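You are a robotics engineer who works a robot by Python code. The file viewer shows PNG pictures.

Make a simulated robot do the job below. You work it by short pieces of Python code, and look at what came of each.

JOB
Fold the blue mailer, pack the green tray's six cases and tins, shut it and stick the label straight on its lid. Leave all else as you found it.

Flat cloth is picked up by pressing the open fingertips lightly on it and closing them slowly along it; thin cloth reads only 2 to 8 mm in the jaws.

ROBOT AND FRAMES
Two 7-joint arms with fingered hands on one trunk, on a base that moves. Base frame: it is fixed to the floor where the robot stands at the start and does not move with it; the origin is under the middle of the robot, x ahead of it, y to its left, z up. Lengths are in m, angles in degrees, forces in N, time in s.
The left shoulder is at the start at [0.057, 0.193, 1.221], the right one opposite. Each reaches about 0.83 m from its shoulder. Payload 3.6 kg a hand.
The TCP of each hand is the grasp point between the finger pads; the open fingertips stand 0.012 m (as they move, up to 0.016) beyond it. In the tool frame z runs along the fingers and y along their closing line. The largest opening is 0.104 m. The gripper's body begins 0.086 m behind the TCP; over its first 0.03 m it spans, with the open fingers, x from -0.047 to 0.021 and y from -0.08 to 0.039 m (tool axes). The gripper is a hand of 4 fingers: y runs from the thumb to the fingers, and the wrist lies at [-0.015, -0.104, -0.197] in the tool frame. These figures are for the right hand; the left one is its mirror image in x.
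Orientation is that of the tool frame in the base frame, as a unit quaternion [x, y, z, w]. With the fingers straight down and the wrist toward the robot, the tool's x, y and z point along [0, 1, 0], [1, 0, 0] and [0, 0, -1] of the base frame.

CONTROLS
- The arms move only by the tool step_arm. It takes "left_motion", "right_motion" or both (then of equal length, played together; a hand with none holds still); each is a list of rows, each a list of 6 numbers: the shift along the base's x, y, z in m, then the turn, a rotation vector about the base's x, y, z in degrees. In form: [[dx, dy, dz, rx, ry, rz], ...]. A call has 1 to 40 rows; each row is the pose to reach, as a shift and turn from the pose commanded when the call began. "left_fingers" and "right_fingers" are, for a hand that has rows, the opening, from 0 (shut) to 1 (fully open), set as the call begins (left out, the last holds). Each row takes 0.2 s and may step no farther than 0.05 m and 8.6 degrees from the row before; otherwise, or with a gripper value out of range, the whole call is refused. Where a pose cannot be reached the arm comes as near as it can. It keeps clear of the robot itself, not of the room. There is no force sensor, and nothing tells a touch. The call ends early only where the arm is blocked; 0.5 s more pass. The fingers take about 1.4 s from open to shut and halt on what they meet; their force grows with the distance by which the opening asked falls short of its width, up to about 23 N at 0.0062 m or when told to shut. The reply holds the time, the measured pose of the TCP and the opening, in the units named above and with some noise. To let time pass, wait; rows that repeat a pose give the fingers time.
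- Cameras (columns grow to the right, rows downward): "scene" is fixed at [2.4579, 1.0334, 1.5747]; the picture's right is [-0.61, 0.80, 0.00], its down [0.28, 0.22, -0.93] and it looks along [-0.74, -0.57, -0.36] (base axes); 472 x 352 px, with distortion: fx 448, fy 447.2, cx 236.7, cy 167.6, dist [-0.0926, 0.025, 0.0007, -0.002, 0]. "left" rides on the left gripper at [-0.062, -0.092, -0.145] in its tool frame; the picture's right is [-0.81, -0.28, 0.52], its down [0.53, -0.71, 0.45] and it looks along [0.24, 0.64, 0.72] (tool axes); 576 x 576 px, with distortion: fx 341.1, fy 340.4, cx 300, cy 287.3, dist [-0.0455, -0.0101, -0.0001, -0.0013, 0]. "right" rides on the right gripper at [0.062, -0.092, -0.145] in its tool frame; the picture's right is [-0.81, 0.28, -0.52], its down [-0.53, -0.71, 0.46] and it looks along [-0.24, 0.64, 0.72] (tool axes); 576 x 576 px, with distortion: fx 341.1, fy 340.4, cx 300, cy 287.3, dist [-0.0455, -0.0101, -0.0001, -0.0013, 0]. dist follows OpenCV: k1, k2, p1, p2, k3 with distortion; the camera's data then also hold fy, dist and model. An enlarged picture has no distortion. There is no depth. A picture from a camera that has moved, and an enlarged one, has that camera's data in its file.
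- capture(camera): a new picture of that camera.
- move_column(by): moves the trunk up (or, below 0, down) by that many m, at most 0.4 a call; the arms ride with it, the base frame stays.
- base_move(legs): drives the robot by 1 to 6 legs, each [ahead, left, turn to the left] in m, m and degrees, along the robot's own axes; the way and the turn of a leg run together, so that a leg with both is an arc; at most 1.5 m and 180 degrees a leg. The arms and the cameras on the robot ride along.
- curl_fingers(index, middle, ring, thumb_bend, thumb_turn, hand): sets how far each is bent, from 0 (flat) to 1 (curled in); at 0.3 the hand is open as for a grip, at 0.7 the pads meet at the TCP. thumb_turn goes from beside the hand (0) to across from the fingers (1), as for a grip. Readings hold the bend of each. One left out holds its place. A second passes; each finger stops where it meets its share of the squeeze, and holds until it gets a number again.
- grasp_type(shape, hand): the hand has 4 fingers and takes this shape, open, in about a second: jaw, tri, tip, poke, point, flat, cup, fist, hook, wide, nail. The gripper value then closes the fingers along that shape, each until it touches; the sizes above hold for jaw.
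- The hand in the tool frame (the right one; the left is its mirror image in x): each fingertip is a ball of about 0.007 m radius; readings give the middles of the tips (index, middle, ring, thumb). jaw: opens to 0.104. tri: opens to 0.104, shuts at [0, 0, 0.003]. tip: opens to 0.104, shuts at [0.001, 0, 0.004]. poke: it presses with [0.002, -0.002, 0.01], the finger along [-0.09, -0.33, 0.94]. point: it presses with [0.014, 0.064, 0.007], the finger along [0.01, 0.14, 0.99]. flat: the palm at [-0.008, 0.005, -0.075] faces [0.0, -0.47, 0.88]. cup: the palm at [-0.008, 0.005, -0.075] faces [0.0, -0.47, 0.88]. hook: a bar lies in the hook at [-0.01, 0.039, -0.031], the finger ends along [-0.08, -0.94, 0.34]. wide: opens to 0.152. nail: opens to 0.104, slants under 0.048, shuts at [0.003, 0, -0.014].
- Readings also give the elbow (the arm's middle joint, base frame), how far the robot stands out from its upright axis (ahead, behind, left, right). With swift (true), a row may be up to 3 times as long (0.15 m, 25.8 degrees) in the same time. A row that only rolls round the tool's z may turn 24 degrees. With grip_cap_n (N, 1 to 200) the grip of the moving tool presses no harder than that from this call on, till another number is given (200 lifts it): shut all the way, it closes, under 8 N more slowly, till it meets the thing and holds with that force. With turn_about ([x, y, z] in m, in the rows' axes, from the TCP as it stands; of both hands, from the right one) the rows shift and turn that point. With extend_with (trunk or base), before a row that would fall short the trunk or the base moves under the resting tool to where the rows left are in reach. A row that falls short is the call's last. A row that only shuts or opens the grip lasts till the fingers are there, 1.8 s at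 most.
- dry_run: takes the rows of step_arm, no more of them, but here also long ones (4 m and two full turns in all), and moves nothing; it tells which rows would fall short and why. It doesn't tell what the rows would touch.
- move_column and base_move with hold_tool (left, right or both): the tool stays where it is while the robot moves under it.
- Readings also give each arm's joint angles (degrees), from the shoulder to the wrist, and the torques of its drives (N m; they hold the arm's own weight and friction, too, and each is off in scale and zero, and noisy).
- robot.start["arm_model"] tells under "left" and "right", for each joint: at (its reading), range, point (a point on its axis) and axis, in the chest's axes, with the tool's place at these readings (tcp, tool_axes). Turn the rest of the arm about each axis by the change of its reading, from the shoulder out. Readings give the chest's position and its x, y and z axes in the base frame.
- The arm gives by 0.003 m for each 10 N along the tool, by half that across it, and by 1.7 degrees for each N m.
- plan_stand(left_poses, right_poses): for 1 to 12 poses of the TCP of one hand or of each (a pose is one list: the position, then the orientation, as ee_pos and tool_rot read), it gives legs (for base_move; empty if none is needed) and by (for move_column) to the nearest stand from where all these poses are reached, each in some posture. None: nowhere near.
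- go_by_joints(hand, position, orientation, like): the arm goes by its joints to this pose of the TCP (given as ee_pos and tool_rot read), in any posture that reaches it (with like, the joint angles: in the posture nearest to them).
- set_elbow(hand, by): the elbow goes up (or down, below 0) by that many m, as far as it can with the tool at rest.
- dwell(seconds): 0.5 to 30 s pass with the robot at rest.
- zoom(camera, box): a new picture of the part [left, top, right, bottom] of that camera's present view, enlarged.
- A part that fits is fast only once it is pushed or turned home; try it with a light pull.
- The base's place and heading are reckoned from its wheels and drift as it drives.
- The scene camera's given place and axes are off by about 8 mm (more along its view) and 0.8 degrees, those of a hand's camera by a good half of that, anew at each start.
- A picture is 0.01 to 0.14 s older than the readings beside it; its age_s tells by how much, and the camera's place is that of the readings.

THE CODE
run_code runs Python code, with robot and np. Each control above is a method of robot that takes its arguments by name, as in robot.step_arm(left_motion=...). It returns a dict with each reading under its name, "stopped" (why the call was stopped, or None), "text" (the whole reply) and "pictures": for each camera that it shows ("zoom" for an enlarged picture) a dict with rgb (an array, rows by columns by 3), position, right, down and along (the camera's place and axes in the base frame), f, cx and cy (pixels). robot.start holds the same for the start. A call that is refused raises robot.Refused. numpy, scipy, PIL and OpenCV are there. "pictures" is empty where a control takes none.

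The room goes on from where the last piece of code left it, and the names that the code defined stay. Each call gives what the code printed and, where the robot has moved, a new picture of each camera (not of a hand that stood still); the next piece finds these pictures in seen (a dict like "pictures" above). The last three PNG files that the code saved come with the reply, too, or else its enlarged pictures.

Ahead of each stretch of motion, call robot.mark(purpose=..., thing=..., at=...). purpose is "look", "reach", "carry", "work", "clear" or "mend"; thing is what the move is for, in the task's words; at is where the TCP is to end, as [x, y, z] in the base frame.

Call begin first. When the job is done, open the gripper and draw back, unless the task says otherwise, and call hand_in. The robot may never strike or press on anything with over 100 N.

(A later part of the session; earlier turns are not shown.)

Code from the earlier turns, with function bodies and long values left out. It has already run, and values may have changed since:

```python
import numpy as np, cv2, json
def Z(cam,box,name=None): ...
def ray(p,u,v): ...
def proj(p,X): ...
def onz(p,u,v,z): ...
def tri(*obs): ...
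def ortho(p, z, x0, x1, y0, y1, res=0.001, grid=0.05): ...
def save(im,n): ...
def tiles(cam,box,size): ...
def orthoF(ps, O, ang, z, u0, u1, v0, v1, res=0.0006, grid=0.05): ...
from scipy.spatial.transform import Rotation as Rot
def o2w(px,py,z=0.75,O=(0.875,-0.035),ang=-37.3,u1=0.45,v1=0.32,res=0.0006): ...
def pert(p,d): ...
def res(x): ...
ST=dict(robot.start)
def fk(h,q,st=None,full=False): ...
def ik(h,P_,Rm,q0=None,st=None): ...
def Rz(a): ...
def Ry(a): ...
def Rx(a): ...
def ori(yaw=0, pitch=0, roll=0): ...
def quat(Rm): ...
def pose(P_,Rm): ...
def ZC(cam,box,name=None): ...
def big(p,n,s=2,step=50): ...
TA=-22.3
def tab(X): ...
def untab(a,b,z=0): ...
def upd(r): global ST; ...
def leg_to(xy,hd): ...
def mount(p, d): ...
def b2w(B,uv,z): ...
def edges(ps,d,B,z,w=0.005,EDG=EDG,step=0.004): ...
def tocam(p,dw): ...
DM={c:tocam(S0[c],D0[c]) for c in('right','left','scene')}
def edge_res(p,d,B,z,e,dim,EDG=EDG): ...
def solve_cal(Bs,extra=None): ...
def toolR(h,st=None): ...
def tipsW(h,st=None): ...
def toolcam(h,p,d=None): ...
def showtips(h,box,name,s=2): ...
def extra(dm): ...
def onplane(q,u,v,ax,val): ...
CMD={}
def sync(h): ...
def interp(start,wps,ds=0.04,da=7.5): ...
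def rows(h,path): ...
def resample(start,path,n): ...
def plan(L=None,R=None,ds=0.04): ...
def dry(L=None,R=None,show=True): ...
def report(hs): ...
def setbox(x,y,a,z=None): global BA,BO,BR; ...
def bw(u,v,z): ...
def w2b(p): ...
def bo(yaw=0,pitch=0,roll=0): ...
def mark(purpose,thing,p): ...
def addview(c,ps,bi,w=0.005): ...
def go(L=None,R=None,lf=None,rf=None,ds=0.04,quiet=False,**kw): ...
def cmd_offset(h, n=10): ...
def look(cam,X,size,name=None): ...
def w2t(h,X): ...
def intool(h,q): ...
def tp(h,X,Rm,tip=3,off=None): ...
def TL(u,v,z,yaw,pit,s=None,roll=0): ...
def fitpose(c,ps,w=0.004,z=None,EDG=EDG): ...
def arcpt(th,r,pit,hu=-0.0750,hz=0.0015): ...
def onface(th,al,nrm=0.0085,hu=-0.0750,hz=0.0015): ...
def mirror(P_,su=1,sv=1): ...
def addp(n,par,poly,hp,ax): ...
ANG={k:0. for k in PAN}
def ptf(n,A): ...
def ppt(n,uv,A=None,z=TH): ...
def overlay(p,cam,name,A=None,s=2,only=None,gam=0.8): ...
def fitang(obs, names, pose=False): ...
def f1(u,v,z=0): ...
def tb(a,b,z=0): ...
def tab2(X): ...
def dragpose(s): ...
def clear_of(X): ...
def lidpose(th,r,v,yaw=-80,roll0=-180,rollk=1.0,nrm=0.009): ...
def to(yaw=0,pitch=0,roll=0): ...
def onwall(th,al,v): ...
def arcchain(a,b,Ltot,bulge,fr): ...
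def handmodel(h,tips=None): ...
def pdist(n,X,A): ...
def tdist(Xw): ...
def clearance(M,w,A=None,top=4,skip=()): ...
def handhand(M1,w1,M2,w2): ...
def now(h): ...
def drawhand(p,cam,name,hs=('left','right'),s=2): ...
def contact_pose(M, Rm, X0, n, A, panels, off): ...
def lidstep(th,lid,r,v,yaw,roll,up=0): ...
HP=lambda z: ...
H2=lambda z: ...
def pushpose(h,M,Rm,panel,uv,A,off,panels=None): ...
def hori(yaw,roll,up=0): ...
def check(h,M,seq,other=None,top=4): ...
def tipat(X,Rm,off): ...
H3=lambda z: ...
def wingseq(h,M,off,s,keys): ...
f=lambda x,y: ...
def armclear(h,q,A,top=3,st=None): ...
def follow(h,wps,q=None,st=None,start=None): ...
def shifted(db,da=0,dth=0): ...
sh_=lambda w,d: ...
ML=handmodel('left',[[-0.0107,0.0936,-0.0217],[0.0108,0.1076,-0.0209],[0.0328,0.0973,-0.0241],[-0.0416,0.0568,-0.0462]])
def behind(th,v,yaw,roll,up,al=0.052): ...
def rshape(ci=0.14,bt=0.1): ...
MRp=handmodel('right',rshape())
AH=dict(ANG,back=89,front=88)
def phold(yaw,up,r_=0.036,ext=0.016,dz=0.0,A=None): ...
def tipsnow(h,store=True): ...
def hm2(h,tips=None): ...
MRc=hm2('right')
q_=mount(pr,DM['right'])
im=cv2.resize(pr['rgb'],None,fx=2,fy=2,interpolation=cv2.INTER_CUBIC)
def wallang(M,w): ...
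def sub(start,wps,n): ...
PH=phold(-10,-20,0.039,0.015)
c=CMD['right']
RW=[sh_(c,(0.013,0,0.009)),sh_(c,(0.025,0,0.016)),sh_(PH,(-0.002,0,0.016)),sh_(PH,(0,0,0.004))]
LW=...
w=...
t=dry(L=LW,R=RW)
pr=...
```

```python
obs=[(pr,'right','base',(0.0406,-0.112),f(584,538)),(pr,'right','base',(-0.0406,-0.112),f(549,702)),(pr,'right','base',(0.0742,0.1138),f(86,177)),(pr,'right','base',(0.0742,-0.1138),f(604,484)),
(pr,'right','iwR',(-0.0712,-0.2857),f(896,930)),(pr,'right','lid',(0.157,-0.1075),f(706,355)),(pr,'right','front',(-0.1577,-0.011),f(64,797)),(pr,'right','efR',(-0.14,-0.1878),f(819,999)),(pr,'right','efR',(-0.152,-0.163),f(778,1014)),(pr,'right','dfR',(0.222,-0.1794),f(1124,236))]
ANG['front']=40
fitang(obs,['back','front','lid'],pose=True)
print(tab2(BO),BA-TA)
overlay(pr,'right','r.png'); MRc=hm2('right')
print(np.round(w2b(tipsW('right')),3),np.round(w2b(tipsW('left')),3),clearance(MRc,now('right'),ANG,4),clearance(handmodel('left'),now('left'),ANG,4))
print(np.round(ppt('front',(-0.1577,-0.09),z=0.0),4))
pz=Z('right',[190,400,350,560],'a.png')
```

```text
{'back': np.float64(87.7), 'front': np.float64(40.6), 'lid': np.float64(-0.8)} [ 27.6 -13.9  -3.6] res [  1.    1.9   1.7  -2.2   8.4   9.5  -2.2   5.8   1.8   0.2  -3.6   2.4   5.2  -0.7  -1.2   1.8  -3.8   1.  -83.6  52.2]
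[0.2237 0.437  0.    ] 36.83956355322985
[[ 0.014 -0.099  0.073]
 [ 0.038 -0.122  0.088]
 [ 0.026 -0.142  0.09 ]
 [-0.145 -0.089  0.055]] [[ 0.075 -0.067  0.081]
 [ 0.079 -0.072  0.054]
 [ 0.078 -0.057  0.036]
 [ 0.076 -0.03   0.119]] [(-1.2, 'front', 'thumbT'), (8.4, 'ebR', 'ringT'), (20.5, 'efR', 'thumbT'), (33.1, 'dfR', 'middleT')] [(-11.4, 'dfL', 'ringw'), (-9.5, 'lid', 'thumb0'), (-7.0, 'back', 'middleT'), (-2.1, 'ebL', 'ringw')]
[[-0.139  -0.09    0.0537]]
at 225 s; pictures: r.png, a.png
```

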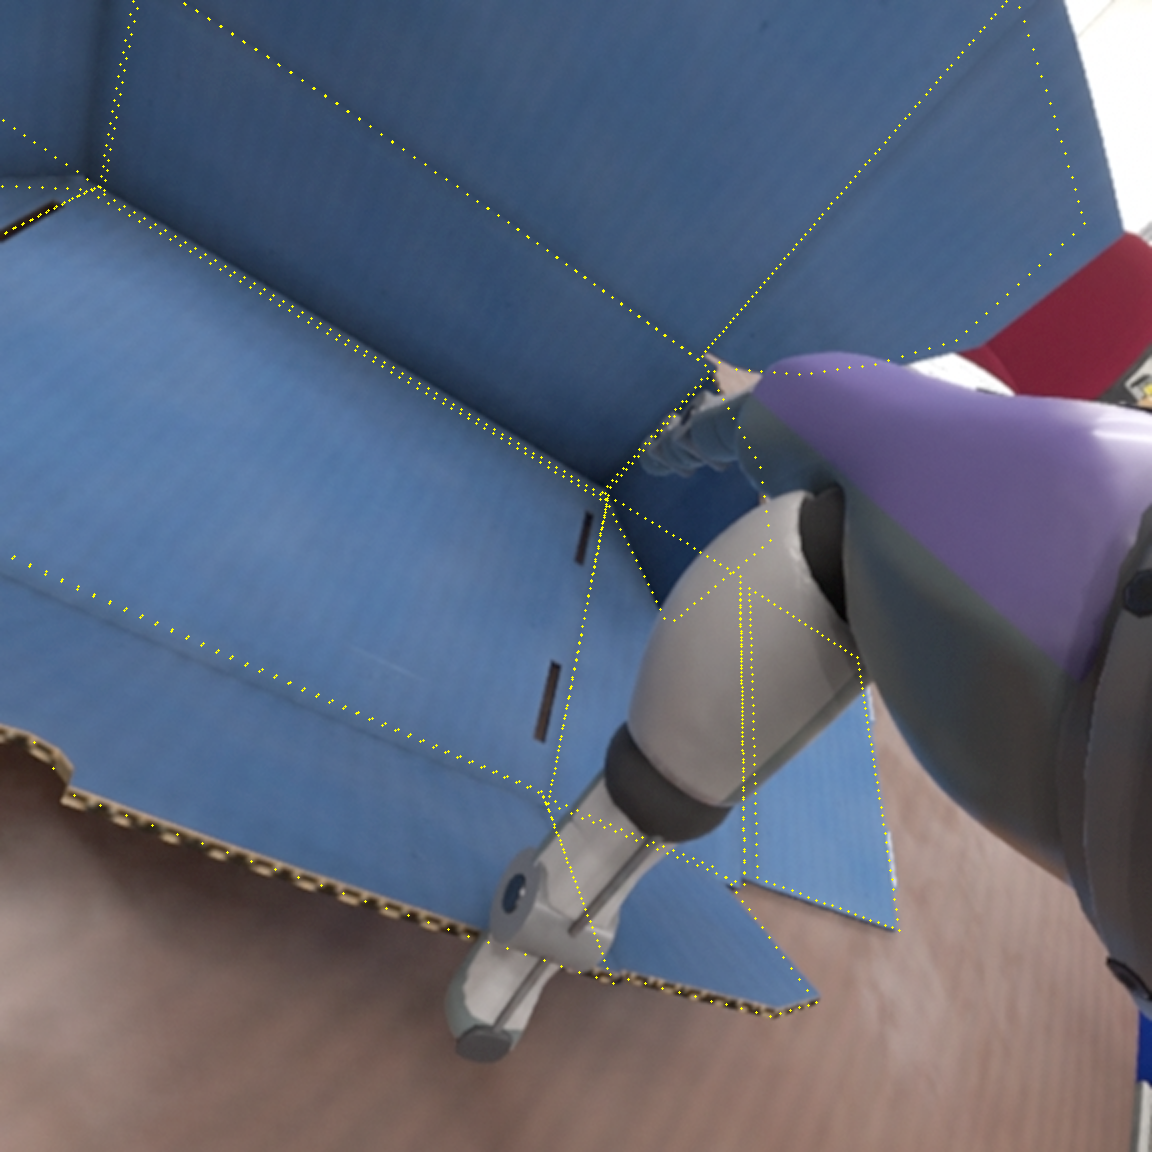

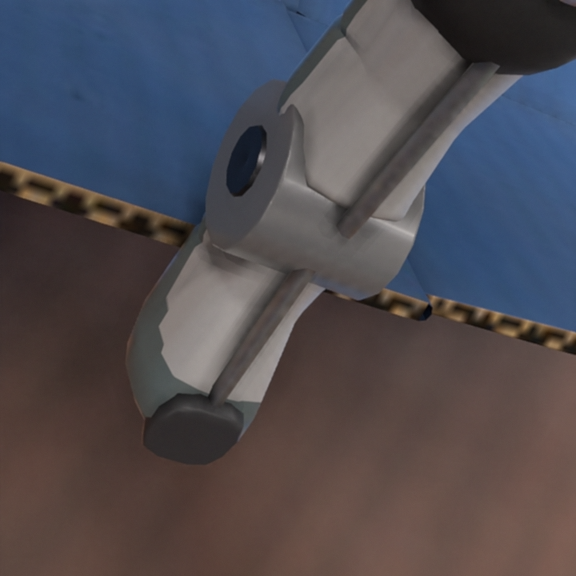

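```python
obs=obs[:-1]+[(pr,'right','dfR',(0.222,-0.1794),f(965,352))][:0]
ANG['lid']=0
fitang(obs,['back','front'],pose=True)
print(tab2(BO),BA-TA)
overlay(pr,'right','r.png'); MRc=hm2('right')
print(np.round(w2b(tipsW('right')),3),np.round(w2b(tipsW('left')),3),clearance(MRc,now('right'),ANG,4),clearance(handmodel('left'),now('left'),ANG,4))
print(np.round(ppt('front',(-0.1577,-0.09),z=0.0),4))
print(np.round(w2b(CMD['left'][0]+ML[1]@CMD['left'][1].T)[[8,17,26,27]],3))
```

```text
{'back': np.float64(86.2), 'front': np.float64(41.8)} [-2.2  1.9  0.5] res [-1.4  1.6 -0.4 -1.7  2.4  9.  -4.7  5.2  0.7 -0.7 -6.2  0.1  1.6 -0.2 -0.8  0.2 -2.9 -0.6]
[0.2208 0.4372 0.    ] 37.3667061675294
[[ 0.015 -0.101  0.073]
 [ 0.039 -0.124  0.088]
 [ 0.027 -0.144  0.09 ]
 [-0.143 -0.09   0.055]] [[ 0.077 -0.069  0.081]
 [ 0.08  -0.075  0.054]
 [ 0.08  -0.059  0.036]
 [ 0.077 -0.033  0.119]] [(-1.6, 'front', 'thumbT'), (7.8, 'ebR', 'ringT'), (19.8, 'efR', 'thumb6'), (34.3, 'dfR', 'middleT')] [(-10.7, 'dfL', 'ringw'), (-9.7, 'lid', 'thumb0'), (-7.0, 'back', 'middleT'), (-1.3, 'ebL', 'ringw')]
[[-0.1378 -0.09    0.0551]]
[[ 0.064 -0.068  0.077]
 [ 0.069 -0.075  0.053]
 [ 0.068 -0.059  0.035]
 [ 0.074  0.059  0.106]]
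at 225 s; pictures: r.png
```

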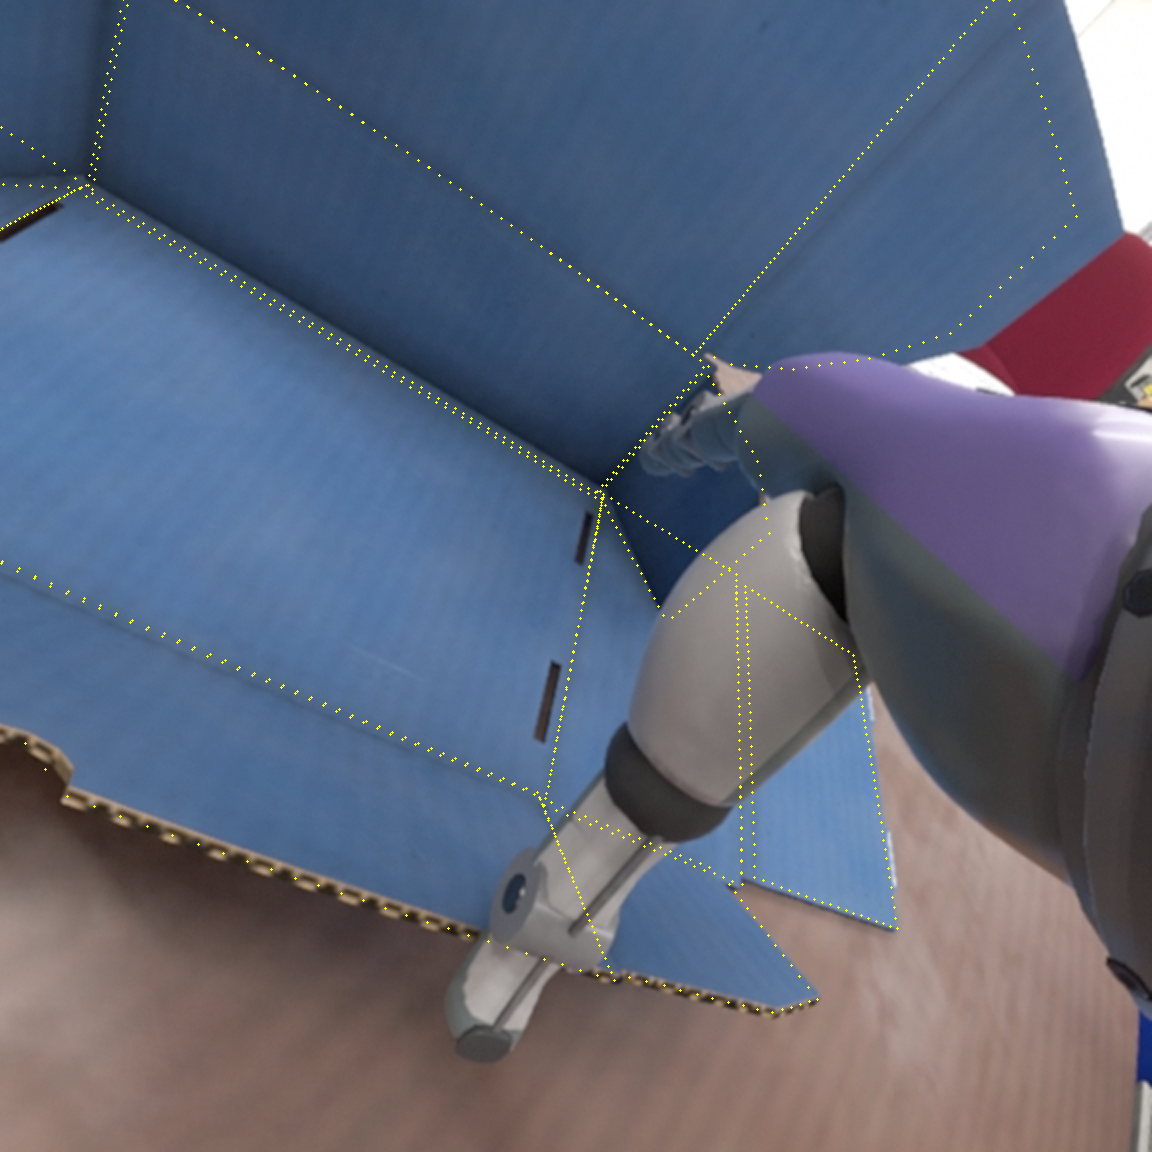

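```python
c=CMD['right']
RW=[sh_(c,(-0.001,0,0.012)),sh_(c,(0.006,0,0.023))]
mark('mend','blue mailer front wall',RW[-1][0])
r=go(R=sub(c,RW,3)); report(['left'])
ANG.update(back=88,front=62)
pr=robot.capture(camera='right')['pictures']['right']
overlay(pr,'right','r.png')
```

```text
right t 226.9 box [-0.0542 -0.1032  0.0764] err mm [ 0.1 -0.2  1.8] deg [0.  0.1 0.2] open 0.1423 bend [0.14, 0.0, 0.0, 0.12, 0.98]
   q [101.4, 45.3, -89.8, 118.9, 33.4, -55.7, 58.5] tau [14.61, 0.56, 7.5, 1.93, -0.84, 0.76, 0.1]
   tips [[0.0088, 0.0795, -0.0091], [-0.0109, 0.1067, -0.0208], [-0.0324, 0.0976, -0.024], [0.0022, -0.0761, -0.0053]]
left t 226.9 box [0.012  0.0104 0.0862] err mm [4.9 0.1 0.5] deg [ 0.2 -0.1  0.6] open 0.0391 bend [0.0, 0.0, 0.0, 0.7, 0.0]
   q [87.7, 48.0, -84.8, 74.7, -15.7, 52.2, 165.2] tau [11.55, 1.39, 5.65, 3.11, 0.6, 1.31, -0.16]
   tips [[-0.0117, 0.0973, -0.0239], [0.013, 0.106, -0.0189], [0.031, 0.0971, -0.0221], [-0.0402, 0.0571, -0.0466]]
at 227 s; pictures: scene, right, r.png
```

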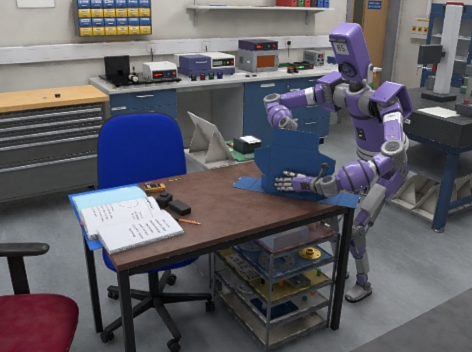

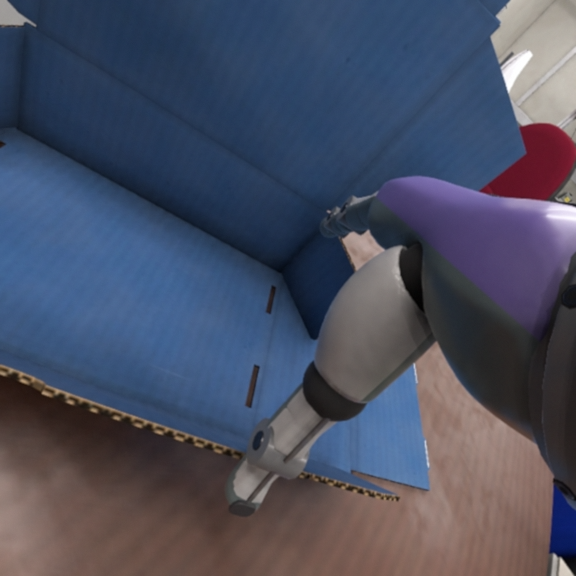

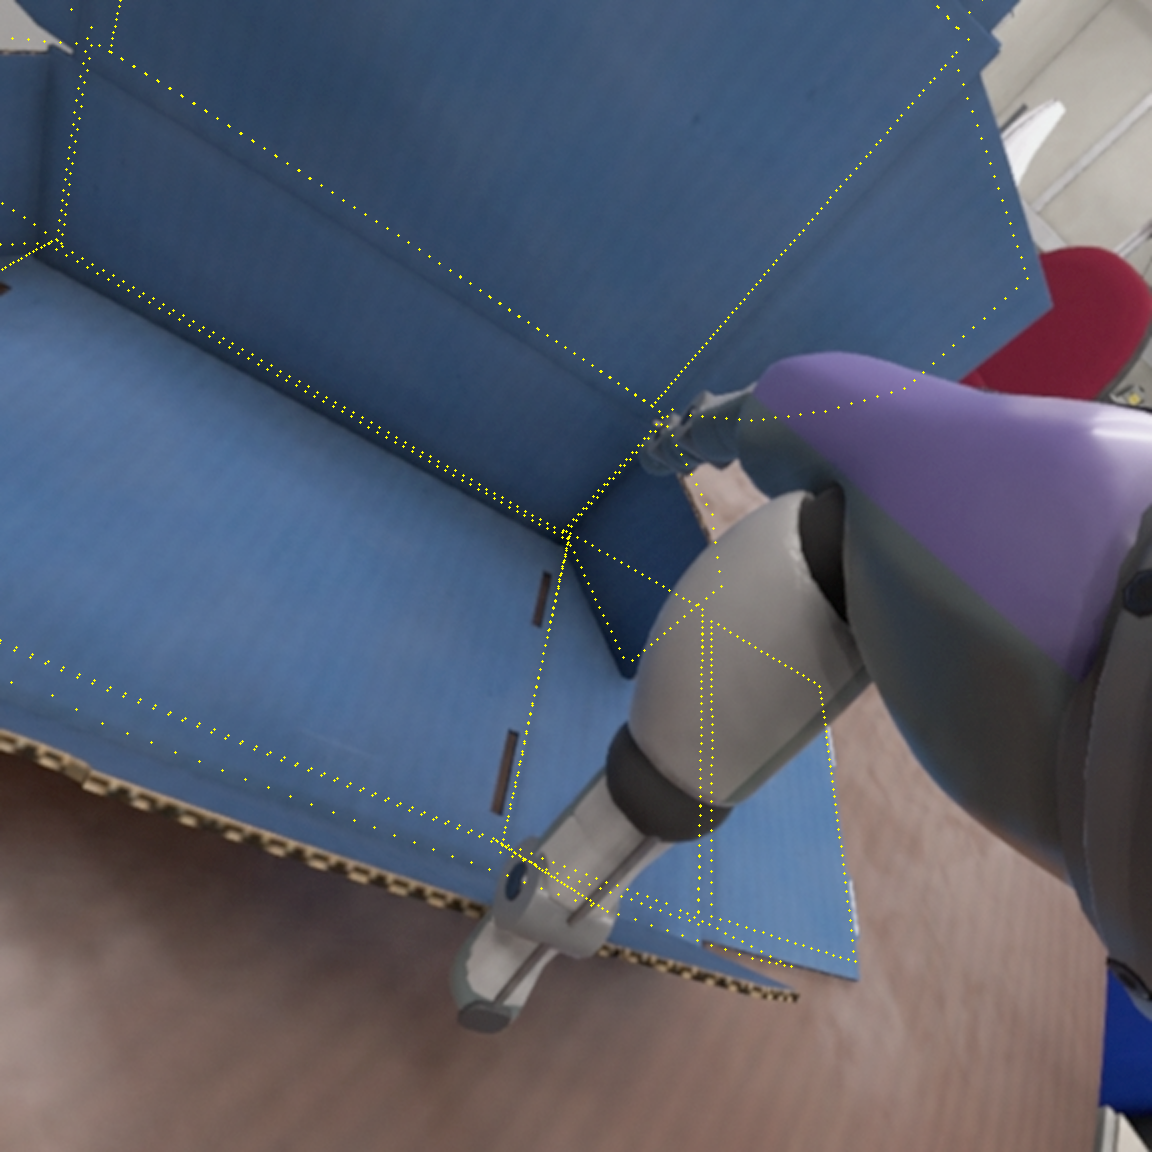

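```python
mark('work','blue mailer front wall',CMD['right'][0])
r=upd(robot.curl_fingers(thumb_bend=0.30,hand='right')); report(['right'])
print(tipsnow('right'))
pr=robot.capture(camera='right')['pictures']['right']
overlay(pr,'right','r.png')
```

```text
right t 228.2 box [-0.0547 -0.1039  0.0774] err mm [-0.4 -0.9  2.8] deg [0.  0.3 0.4] open 0.1366 bend [0.14, 0.0, 0.0, 0.21, 0.95]
   q [101.6, 45.3, -89.8, 118.9, 33.8, -55.6, 58.2] tau [13.73, -0.08, 6.88, 1.52, -0.75, 0.91, 0.17]
   tips [[0.0088, 0.0795, -0.0091], [-0.0109, 0.1067, -0.0208], [-0.0324, 0.0976, -0.024], [0.0071, -0.0711, -0.0028]]
[[ 0.0091  0.0803 -0.0088]
 [-0.0116  0.1065 -0.0203]
 [-0.0326  0.0981 -0.0243]
 [ 0.0071 -0.0708 -0.0028]]
at 228 s; pictures: scene, right, r.png
```

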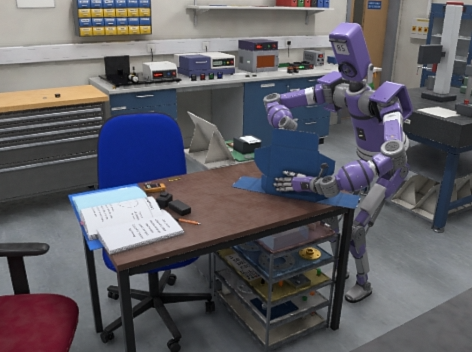

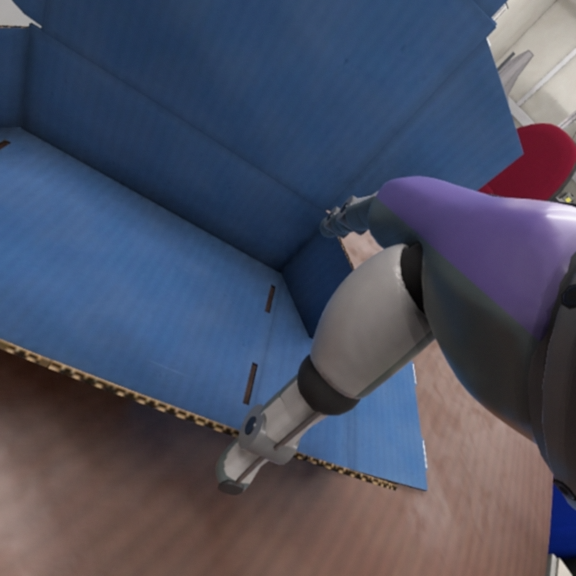

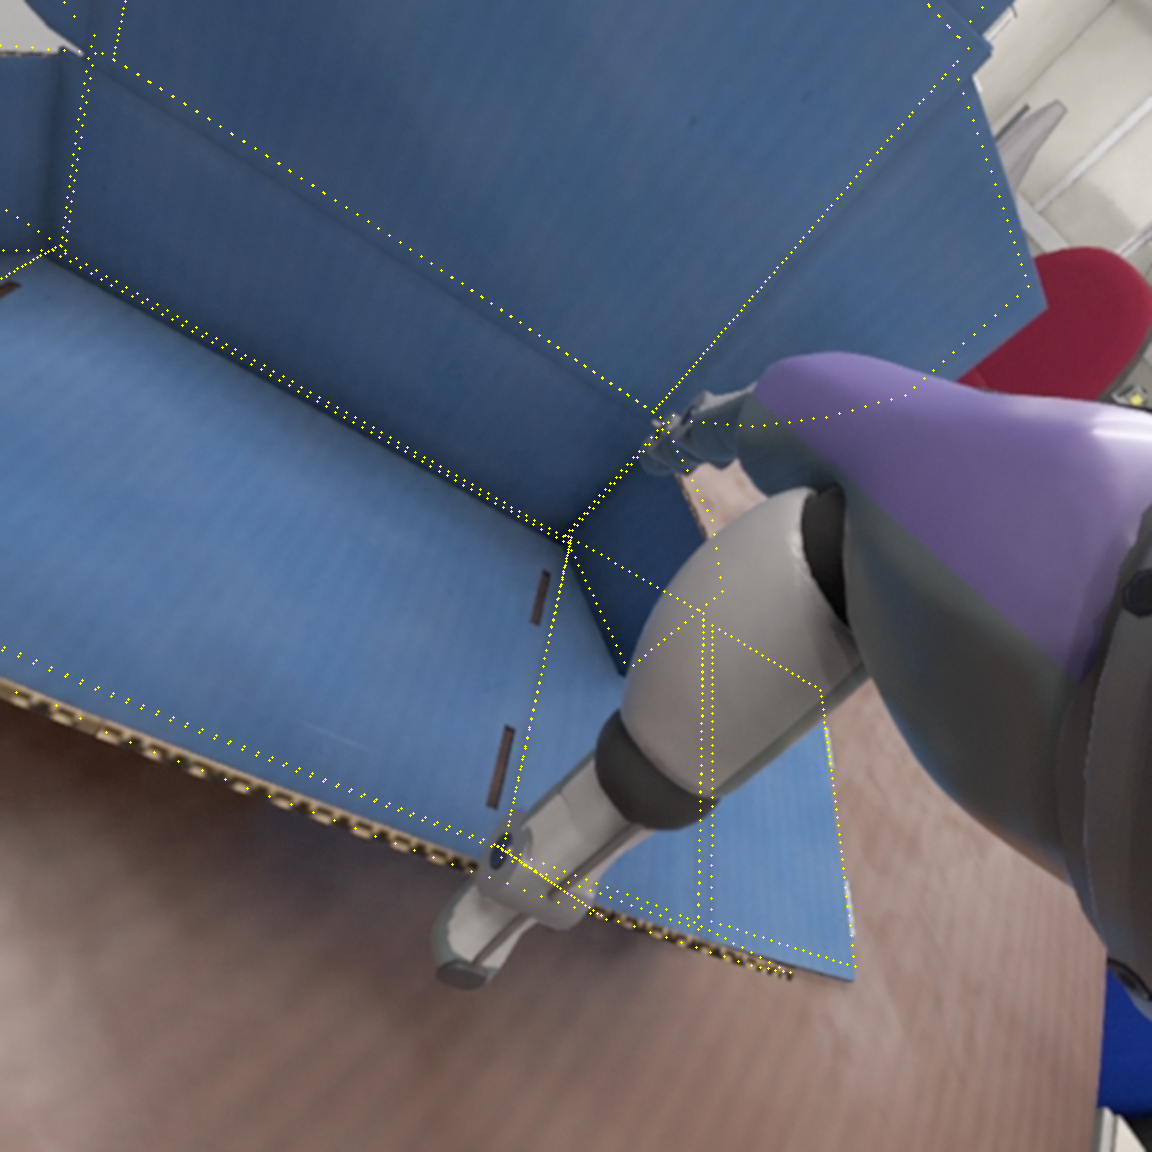

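```python
c=CMD['right']
w=sh_(c,(0.0,0,0.013))
mark('work','blue mailer front wall',w[0])
r=go(R=sub(c,[w],5)); report(['left'])
pr=robot.capture(camera='right')['pictures']['right']
overlay(pr,'right','r.png',A=dict(ANG,front=78))
```

```text
right t 229.7 box [-0.0537 -0.1031  0.0867] err mm [ 0.6 -0.1 -0.9] deg [ 0.  -0.1  0.3] open 0.128 bend [0.14, 0.0, 0.0, 0.32, 0.96]
   q [102.3, 45.7, -89.2, 119.8, 34.7, -56.4, 58.1] tau [14.93, 0.74, 7.86, 1.86, -0.92, 0.87, 0.13]
   tips [[0.0088, 0.0795, -0.0091], [-0.0109, 0.1067, -0.0208], [-0.0324, 0.0976, -0.024], [0.0088, -0.0619, 0.0013]]
left t 229.7 box [0.0107 0.0122 0.0855] err mm [ 3.5  1.9 -0.2] deg [0.2 0.2 0.3] open 0.0391 bend [0.0, 0.0, 0.0, 0.7, 0.0]
   q [87.6, 47.9, -84.9, 74.6, -15.6, 52.5, 165.2] tau [11.27, 2.17, 6.11, 2.08, 0.63, 0.87, -0.13]
   tips [[-0.0123, 0.097, -0.0254], [0.011, 0.1076, -0.0215], [0.0316, 0.1004, -0.0271], [-0.0402, 0.0571, -0.0466]]
at 230 s; pictures: scene, right, r.png
```

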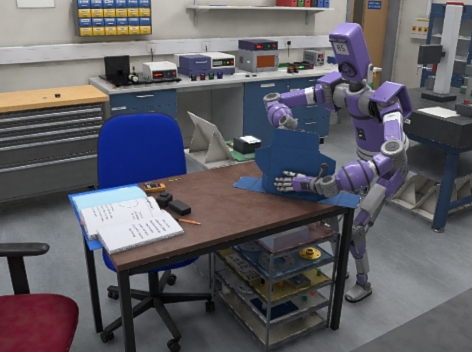

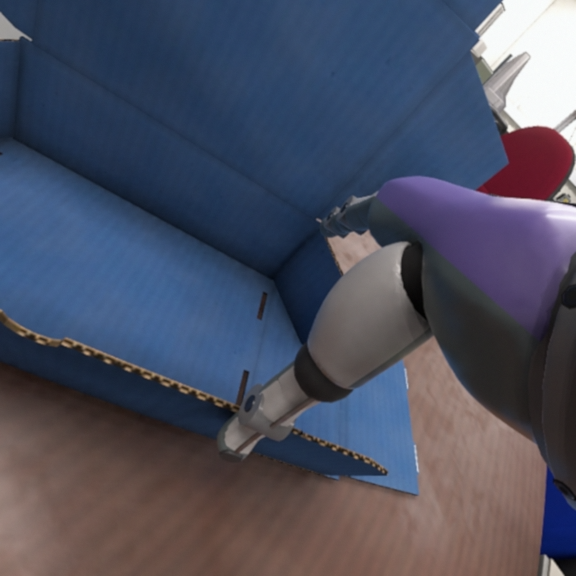

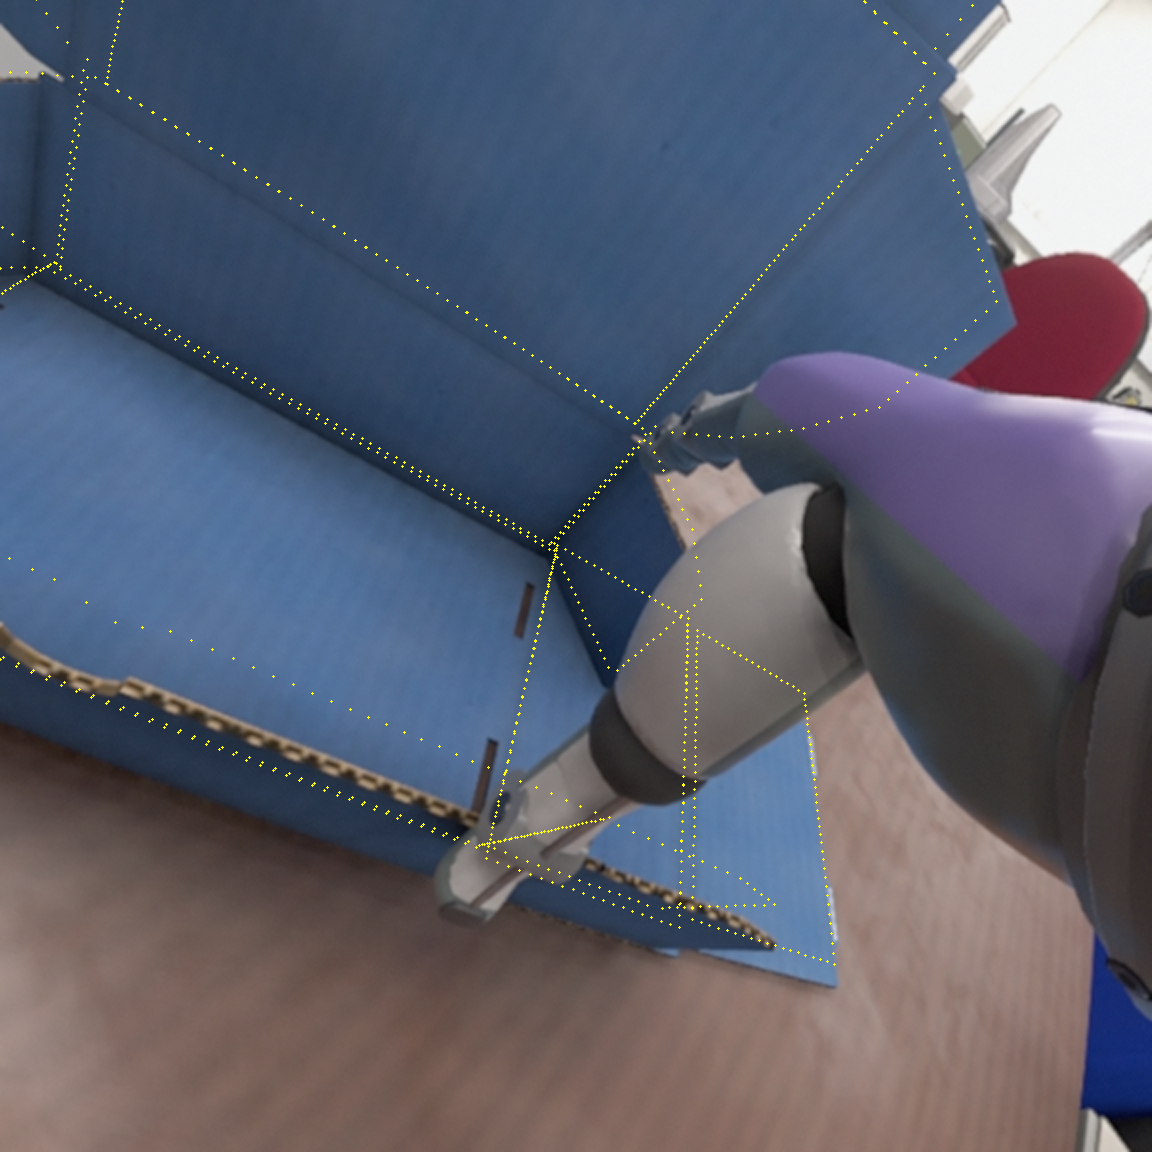

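```python
obs=[(pr,'right','base',(0.0406,-0.112),f(524,610)),(pr,'right','base',(-0.0406,-0.112),f(484,778)),(pr,'right','base',(0.0742,0.1138),f(33,273)),(pr,'right','base',(0.0742,-0.1138),f(553,560)),
(pr,'right','iwR',(-0.0712,-0.2857),f(836,987)),(pr,'right','lid',(0.157,-0.1075),f(632,438)),(pr,'right','lid',(0.157,0.1075),f(63,78)),(pr,'right','front',(-0.1577,-0.011),f(127,681)),(pr,'right','efR',(-0.14,-0.1878),f(775,944)),(pr,'right','dfR',(0.275,-0.1794),f(1017,322))]
fitang(obs,['back','front','lid'],pose=True)
print(tab2(BO),BA-TA)
overlay(pr,'right','r.png'); MRc=hm2('right')
print(np.round(w2b(tipsW('right')),3),np.round(w2b(tipsW('left')),3),clearance(MRc,now('right'),ANG,4),clearance(handmodel('left'),now('left'),ANG,4))
ps=look('scene',bw(0.05,-0.12,0.06),60); overlay(ps,'scene','s.png')
```

```text
{'back': np.float64(90.8), 'front': np.float64(76.8), 'lid': np.float64(0.9)} [-11.    1.9   0.3] res [ 0.3 -0.7 -0.3 -0.7 -0.   3.8 -6.1 -0.9 -0.7 -0.1 -1.9  1.   2.7  5.8 -0.2  0.2 -1.2 -0.6 -2.1  1.2]
[0.2109 0.432  0.    ] 37.71564958561291
[[ 0.035 -0.105  0.107]
 [ 0.057 -0.128  0.122]
 [ 0.045 -0.148  0.124]
 [-0.103 -0.089  0.077]] [[ 0.083 -0.07   0.078]
 [ 0.084 -0.075  0.052]
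 [ 0.087 -0.061  0.035]
 [ 0.086 -0.034  0.117]] [(0.8, 'front', 'thumbT'), (7.7, 'dfR', 'middleT'), (18.2, 'lid', 'middleT'), (20.3, 'efR', 'thumb6')] [(-0.7, 'lid', 'thumb3'), (-0.2, 'back', 'indexT'), (9.0, 'dfL', 'ringw'), (12.7, 'ebL', 'ringw')]
at 230 s; pictures: r.png, s.png
```

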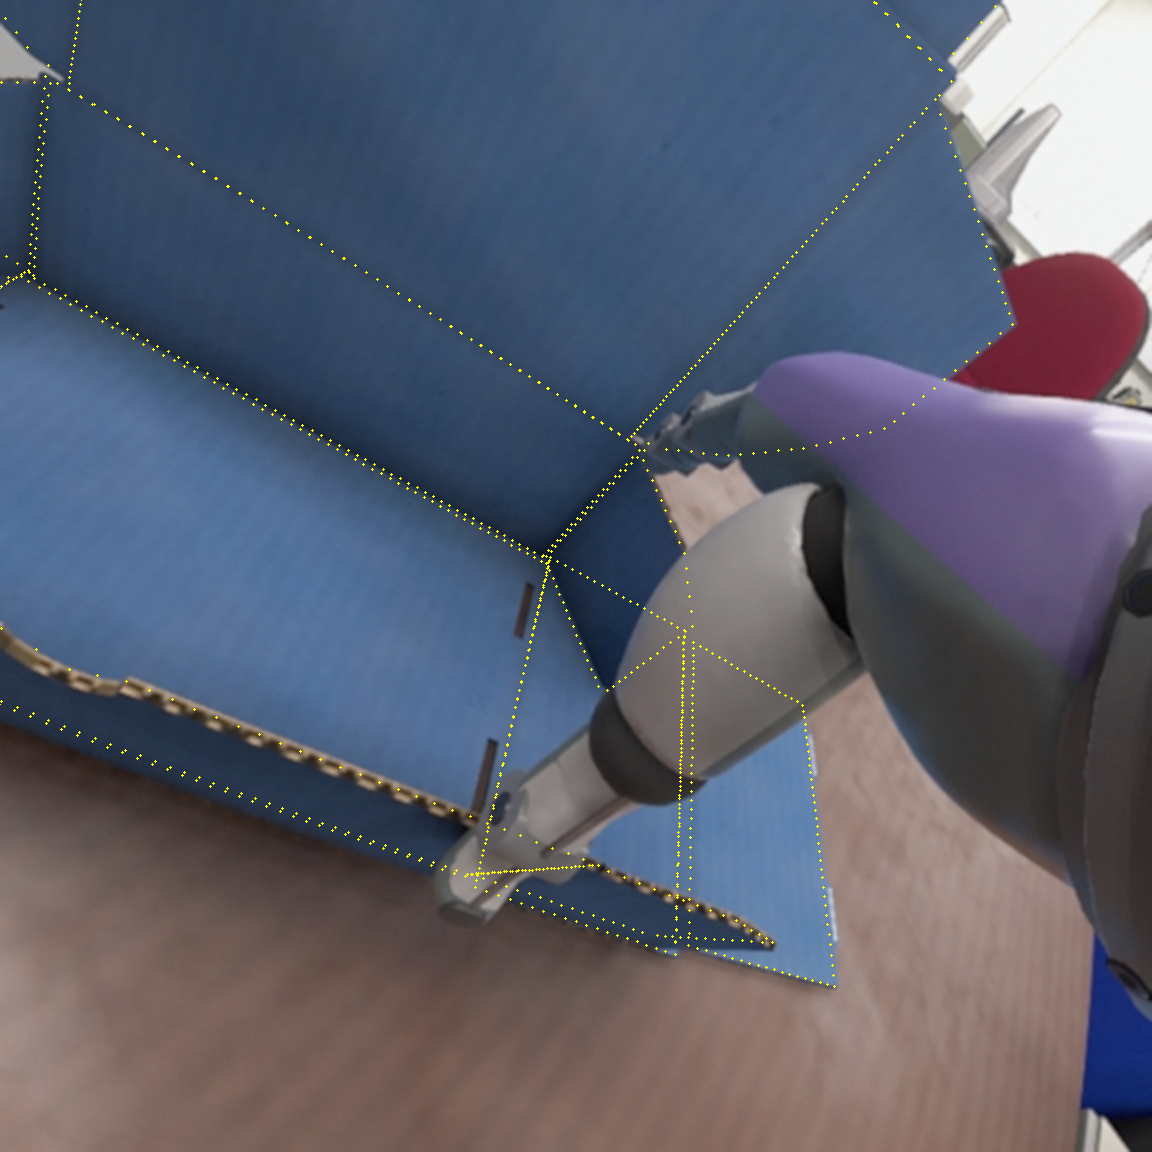

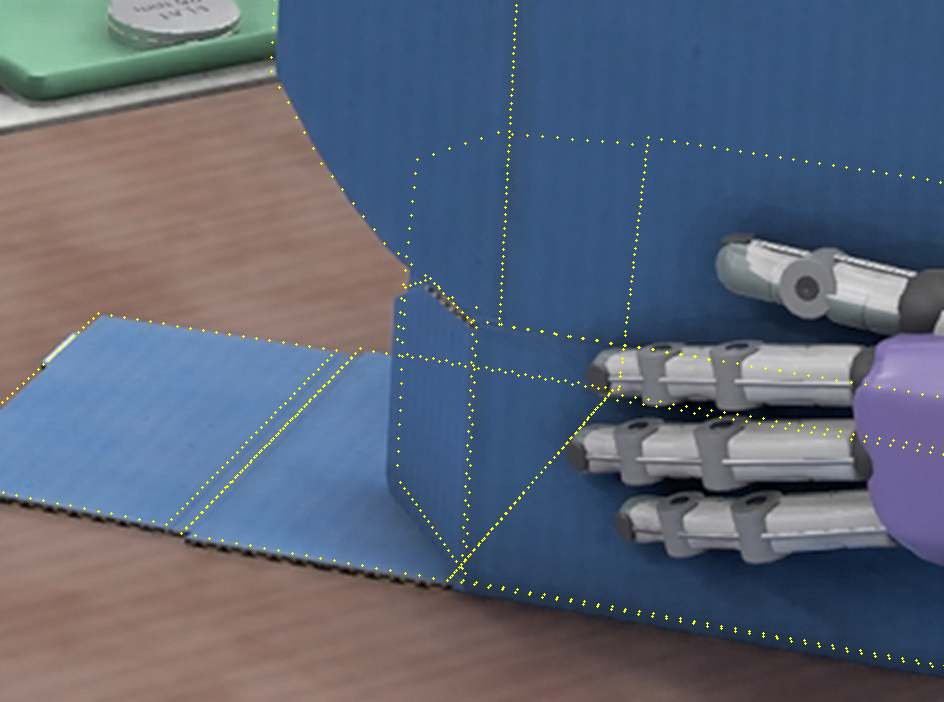

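```python
AH=dict(ANG,back=90.5,front=88)
for yaw,up,r_,ext in((-8,-20,0.039,0.015),(-8,-20,0.041,0.012),(-8,-23,0.040,0.013)):
    PH=phold(yaw,up,r_,ext); print(yaw,up,r_,ext,np.round(BR.T@(PH[0]-CMD['right'][0]),3),np.round(np.degrees(Rot.from_matrix(PH[1]@CMD['right'][1].T).as_rotvec())@BR,1))
    for dz in(0.035,0.025,0.015,0.005,-0.005,-0.012):
        w=sh_(PH,(0,0,dz)); print('  ',dz,wallang(MRc,w),np.round(w2b(w[0]+np.array(ST['right_fingertips'])@w[1].T),3).tolist(),clearance(MRc,w,AH,2,skip=('front',)))
pz=Z('right',[190,340,350,500],'a.png')
```

```text
-8 -20 0.039 0.015 [ 0.001 -0.01  -0.041] [-0.  -0.  -0.7]
   0.035 (np.float64(62.5), 'thumbT') [[0.035, -0.117, 0.102], [0.057, -0.14, 0.117], [0.045, -0.16, 0.119], [-0.102, -0.097, 0.072]] [(8.5, 'dfR', 'middleT'), (19.5, 'efR', 'thumb6')]
   0.025 (np.float64(78.5), 'thumb6') [[0.035, -0.117, 0.092], [0.057, -0.14, 0.107], [0.045, -0.16, 0.109], [-0.102, -0.097, 0.062]] [(8.7, 'dfR', 'middleT'), (17.5, 'ebR', 'indexT')]
   0.015 (np.float64(79.5), 'thumb5') [[0.035, -0.117, 0.082], [0.057, -0.14, 0.097], [0.045, -0.16, 0.099], [-0.102, -0.097, 0.052]] [(9.1, 'dfR', 'middleT'), (13.0, 'ebR', 'middleT')]
   0.005 (np.float64(81.0), 'thumb4') [[0.035, -0.117, 0.072], [0.057, -0.14, 0.087], [0.045, -0.16, 0.089], [-0.102, -0.097, 0.042]] [(4.6, 'ebR', 'middleT'), (12.2, 'dfR', 'middleT')]
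   -0.005 (np.float64(89.5), 'thumb2') [[0.035, -0.117, 0.062], [0.057, -0.14, 0.077], [0.045, -0.16, 0.079], [-0.102, -0.097, 0.032]] [(-1.1, 'ebR', 'middle7'), (6.3, 'efR', 'thumb2')]
   -0.012 (np.float64(94.0), 'thumb2') [[0.035, -0.117, 0.055], [0.057, -0.14, 0.07], [0.045, -0.16, 0.072], [-0.102, -0.097, 0.025]] [(-6.0, 'ebR', 'middle7'), (2.0, 'efR', 'thumb2')]
-8 -20 0.041 0.012 [-0.004 -0.011 -0.04 ] [-0.  -0.  -0.7]
   0.035 (np.float64(74.0), 'thumb6') [[0.03, -0.117, 0.103], [0.053, -0.14, 0.118], [0.04, -0.16, 0.12], [-0.107, -0.098, 0.073]] [(12.9, 'dfR', 'middleT'), (22.8, 'efR', 'thumb6')]
   0.025 (np.float64(75.5), 'thumb6') [[0.03, -0.117, 0.093], [0.053, -0.14, 0.108], [0.04, -0.16, 0.11], [-0.107, -0.098, 0.063]] [(13.1, 'dfR', 'middleT'), (19.8, 'ebR', 'indexT')]
   0.015 (np.float64(77.0), 'thumb5') [[0.03, -0.117, 0.083], [0.053, -0.14, 0.098], [0.04, -0.16, 0.1], [-0.107, -0.098, 0.053]] [(13.4, 'dfR', 'middleT'), (13.5, 'ebR', 'middleT')]
   0.005 (np.float64(78.0), 'thumb4') [[0.03, -0.117, 0.073], [0.053, -0.14, 0.088], [0.04, -0.16, 0.09], [-0.107, -0.098, 0.043]] [(4.4, 'ebR', 'middleT'), (15.8, 'dfR', 'middleT')]
   -0.005 (np.float64(84.0), 'thumb2') [[0.03, -0.117, 0.063], [0.053, -0.14, 0.078], [0.04, -0.16, 0.08], [-0.107, -0.098, 0.033]] [(-0.8, 'ebR', 'middleT'), (8.3, 'efR', 'thumb2')]
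   -0.012 (np.float64(90.5), 'thumb2') [[0.03, -0.117, 0.056], [0.053, -0.14, 0.071], [0.04, -0.16, 0.073], [-0.107, -0.098, 0.026]] [(-7.1, 'ebR', 'middle7'), (4.0, 'efR', 'thumb2')]
-8 -23 0.04 0.013 [-0.004 -0.01  -0.035] [ 0.4  3.  -0.7]
   0.035 (np.float64(62.5), 'thumbT') [[0.031, -0.117, 0.103], [0.054, -0.14, 0.117], [0.042, -0.16, 0.12], [-0.107, -0.097, 0.081]] [(11.4, 'dfR', 'middleT'), (25.2, 'efR', 'thumb6')]
   0.025 (np.float64(75.5), 'thumb6') [[0.031, -0.117, 0.093], [0.054, -0.14, 0.107], [0.042, -0.16, 0.11], [-0.107, -0.097, 0.071]] [(11.6, 'dfR', 'middleT'), (20.0, 'ebR', 'indexT')]
   0.015 (np.float64(75.0), 'thumb5') [[0.031, -0.117, 0.083], [0.054, -0.14, 0.097], [0.042, -0.16, 0.1], [-0.107, -0.097, 0.061]] [(12.0, 'dfR', 'middleT'), (12.7, 'ebR', 'middleT')]
   0.005 (np.float64(77.0), 'thumb5') [[0.031, -0.117, 0.073], [0.054, -0.14, 0.087], [0.042, -0.16, 0.09], [-0.107, -0.097, 0.051]] [(3.8, 'ebR', 'middleT'), (14.7, 'dfR', 'middleT')]
   -0.005 (np.float64(79.0), 'thumb3') [[0.031, -0.117, 0.063], [0.054, -0.14, 0.077], [0.042, -0.16, 0.08], [-0.107, -0.097, 0.041]] [(-0.8, 'ebR', 'middle7'), (12.6, 'efR', 'thumb2')]
   -0.012 (np.float64(87.5), 'thumb2') [[0.031, -0.117, 0.056], [0.054, -0.14, 0.07], [0.042, -0.16, 0.073], [-0.107, -0.097, 0.034]] [(-7.1, 'ebR', 'middle7'), (7.1, 'efR', 'thumb2')]
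at 230 s; pictures: a.png
```

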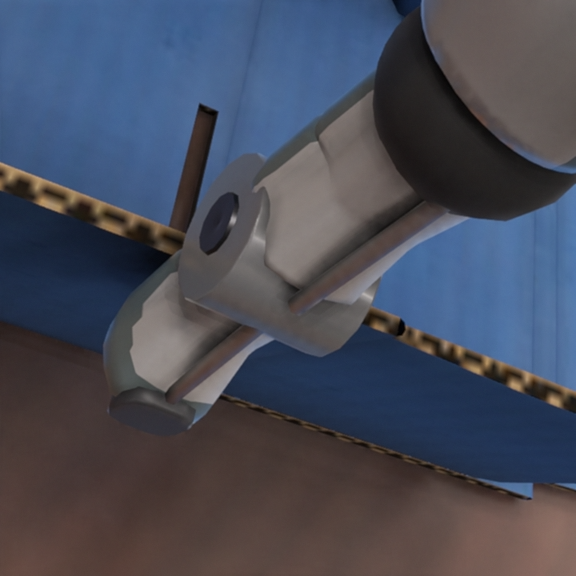

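```python
PH=phold(-8,-22,0.040,0.014)
mark('work','blue mailer front and back walls',PH[0])
r=upd(robot.curl_fingers(thumb_bend=0.41,hand='right')); print(ST['right_bend'],ST['right_fingertips'][3])
r=go(R=sub(CMD['right'],[sh_(PH,(0.001,0.004,0.022)),sh_(PH,(0,0,0.004))],4)); report(['left'])
pr=robot.capture(camera='right')['pictures']['right']
overlay(pr,'right','r.png',A=dict(ANG,front=84))
ps=look('scene',bw(0.05,-0.12,0.06),50); overlay(ps,'scene','s.png')
print(np.round(w2b(tipsW('right')),3))
```

```text
[0.14, 0.0, 0.0, 0.25, 0.93] [0.0131, -0.0648, -0.0007]
right t 233.6 box [-0.0481 -0.1128  0.0626] err mm [-2.   1.9  8.4] deg [0.6 1.1 0.3] open 0.1423 bend [0.14, 0.0, 0.0, 0.15, 0.89]
   q [100.9, 45.2, -89.9, 116.2, 37.0, -55.1, 56.0] tau [10.37, 0.15, 3.17, -1.58, -1.18, 0.42, -0.15]
   tips [[0.0088, 0.0795, -0.0091], [-0.0109, 0.1067, -0.0208], [-0.0324, 0.0976, -0.024], [0.0183, -0.0767, -0.007]]
left t 233.6 box [0.0202 0.0075 0.087 ] err mm [ 2.  -0.8  1.3] deg [0.  0.2 0.4] open 0.039 bend [0.0, 0.0, 0.0, 0.7, 0.0]
   q [87.6, 47.8, -84.8, 74.5, -15.5, 52.5, 165.1] tau [11.21, 2.99, 5.62, 3.29, 0.46, 1.07, -0.16]
   tips [[-0.0113, 0.0958, -0.0245], [0.0101, 0.1063, -0.019], [0.0318, 0.0984, -0.025], [-0.0402, 0.0571, -0.0466]]
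[[ 0.031 -0.115  0.078]
 [ 0.054 -0.138  0.092]
 [ 0.042 -0.158  0.094]
 [-0.122 -0.084  0.063]]
at 234 s; pictures: scene, right, r.png, s.png
```

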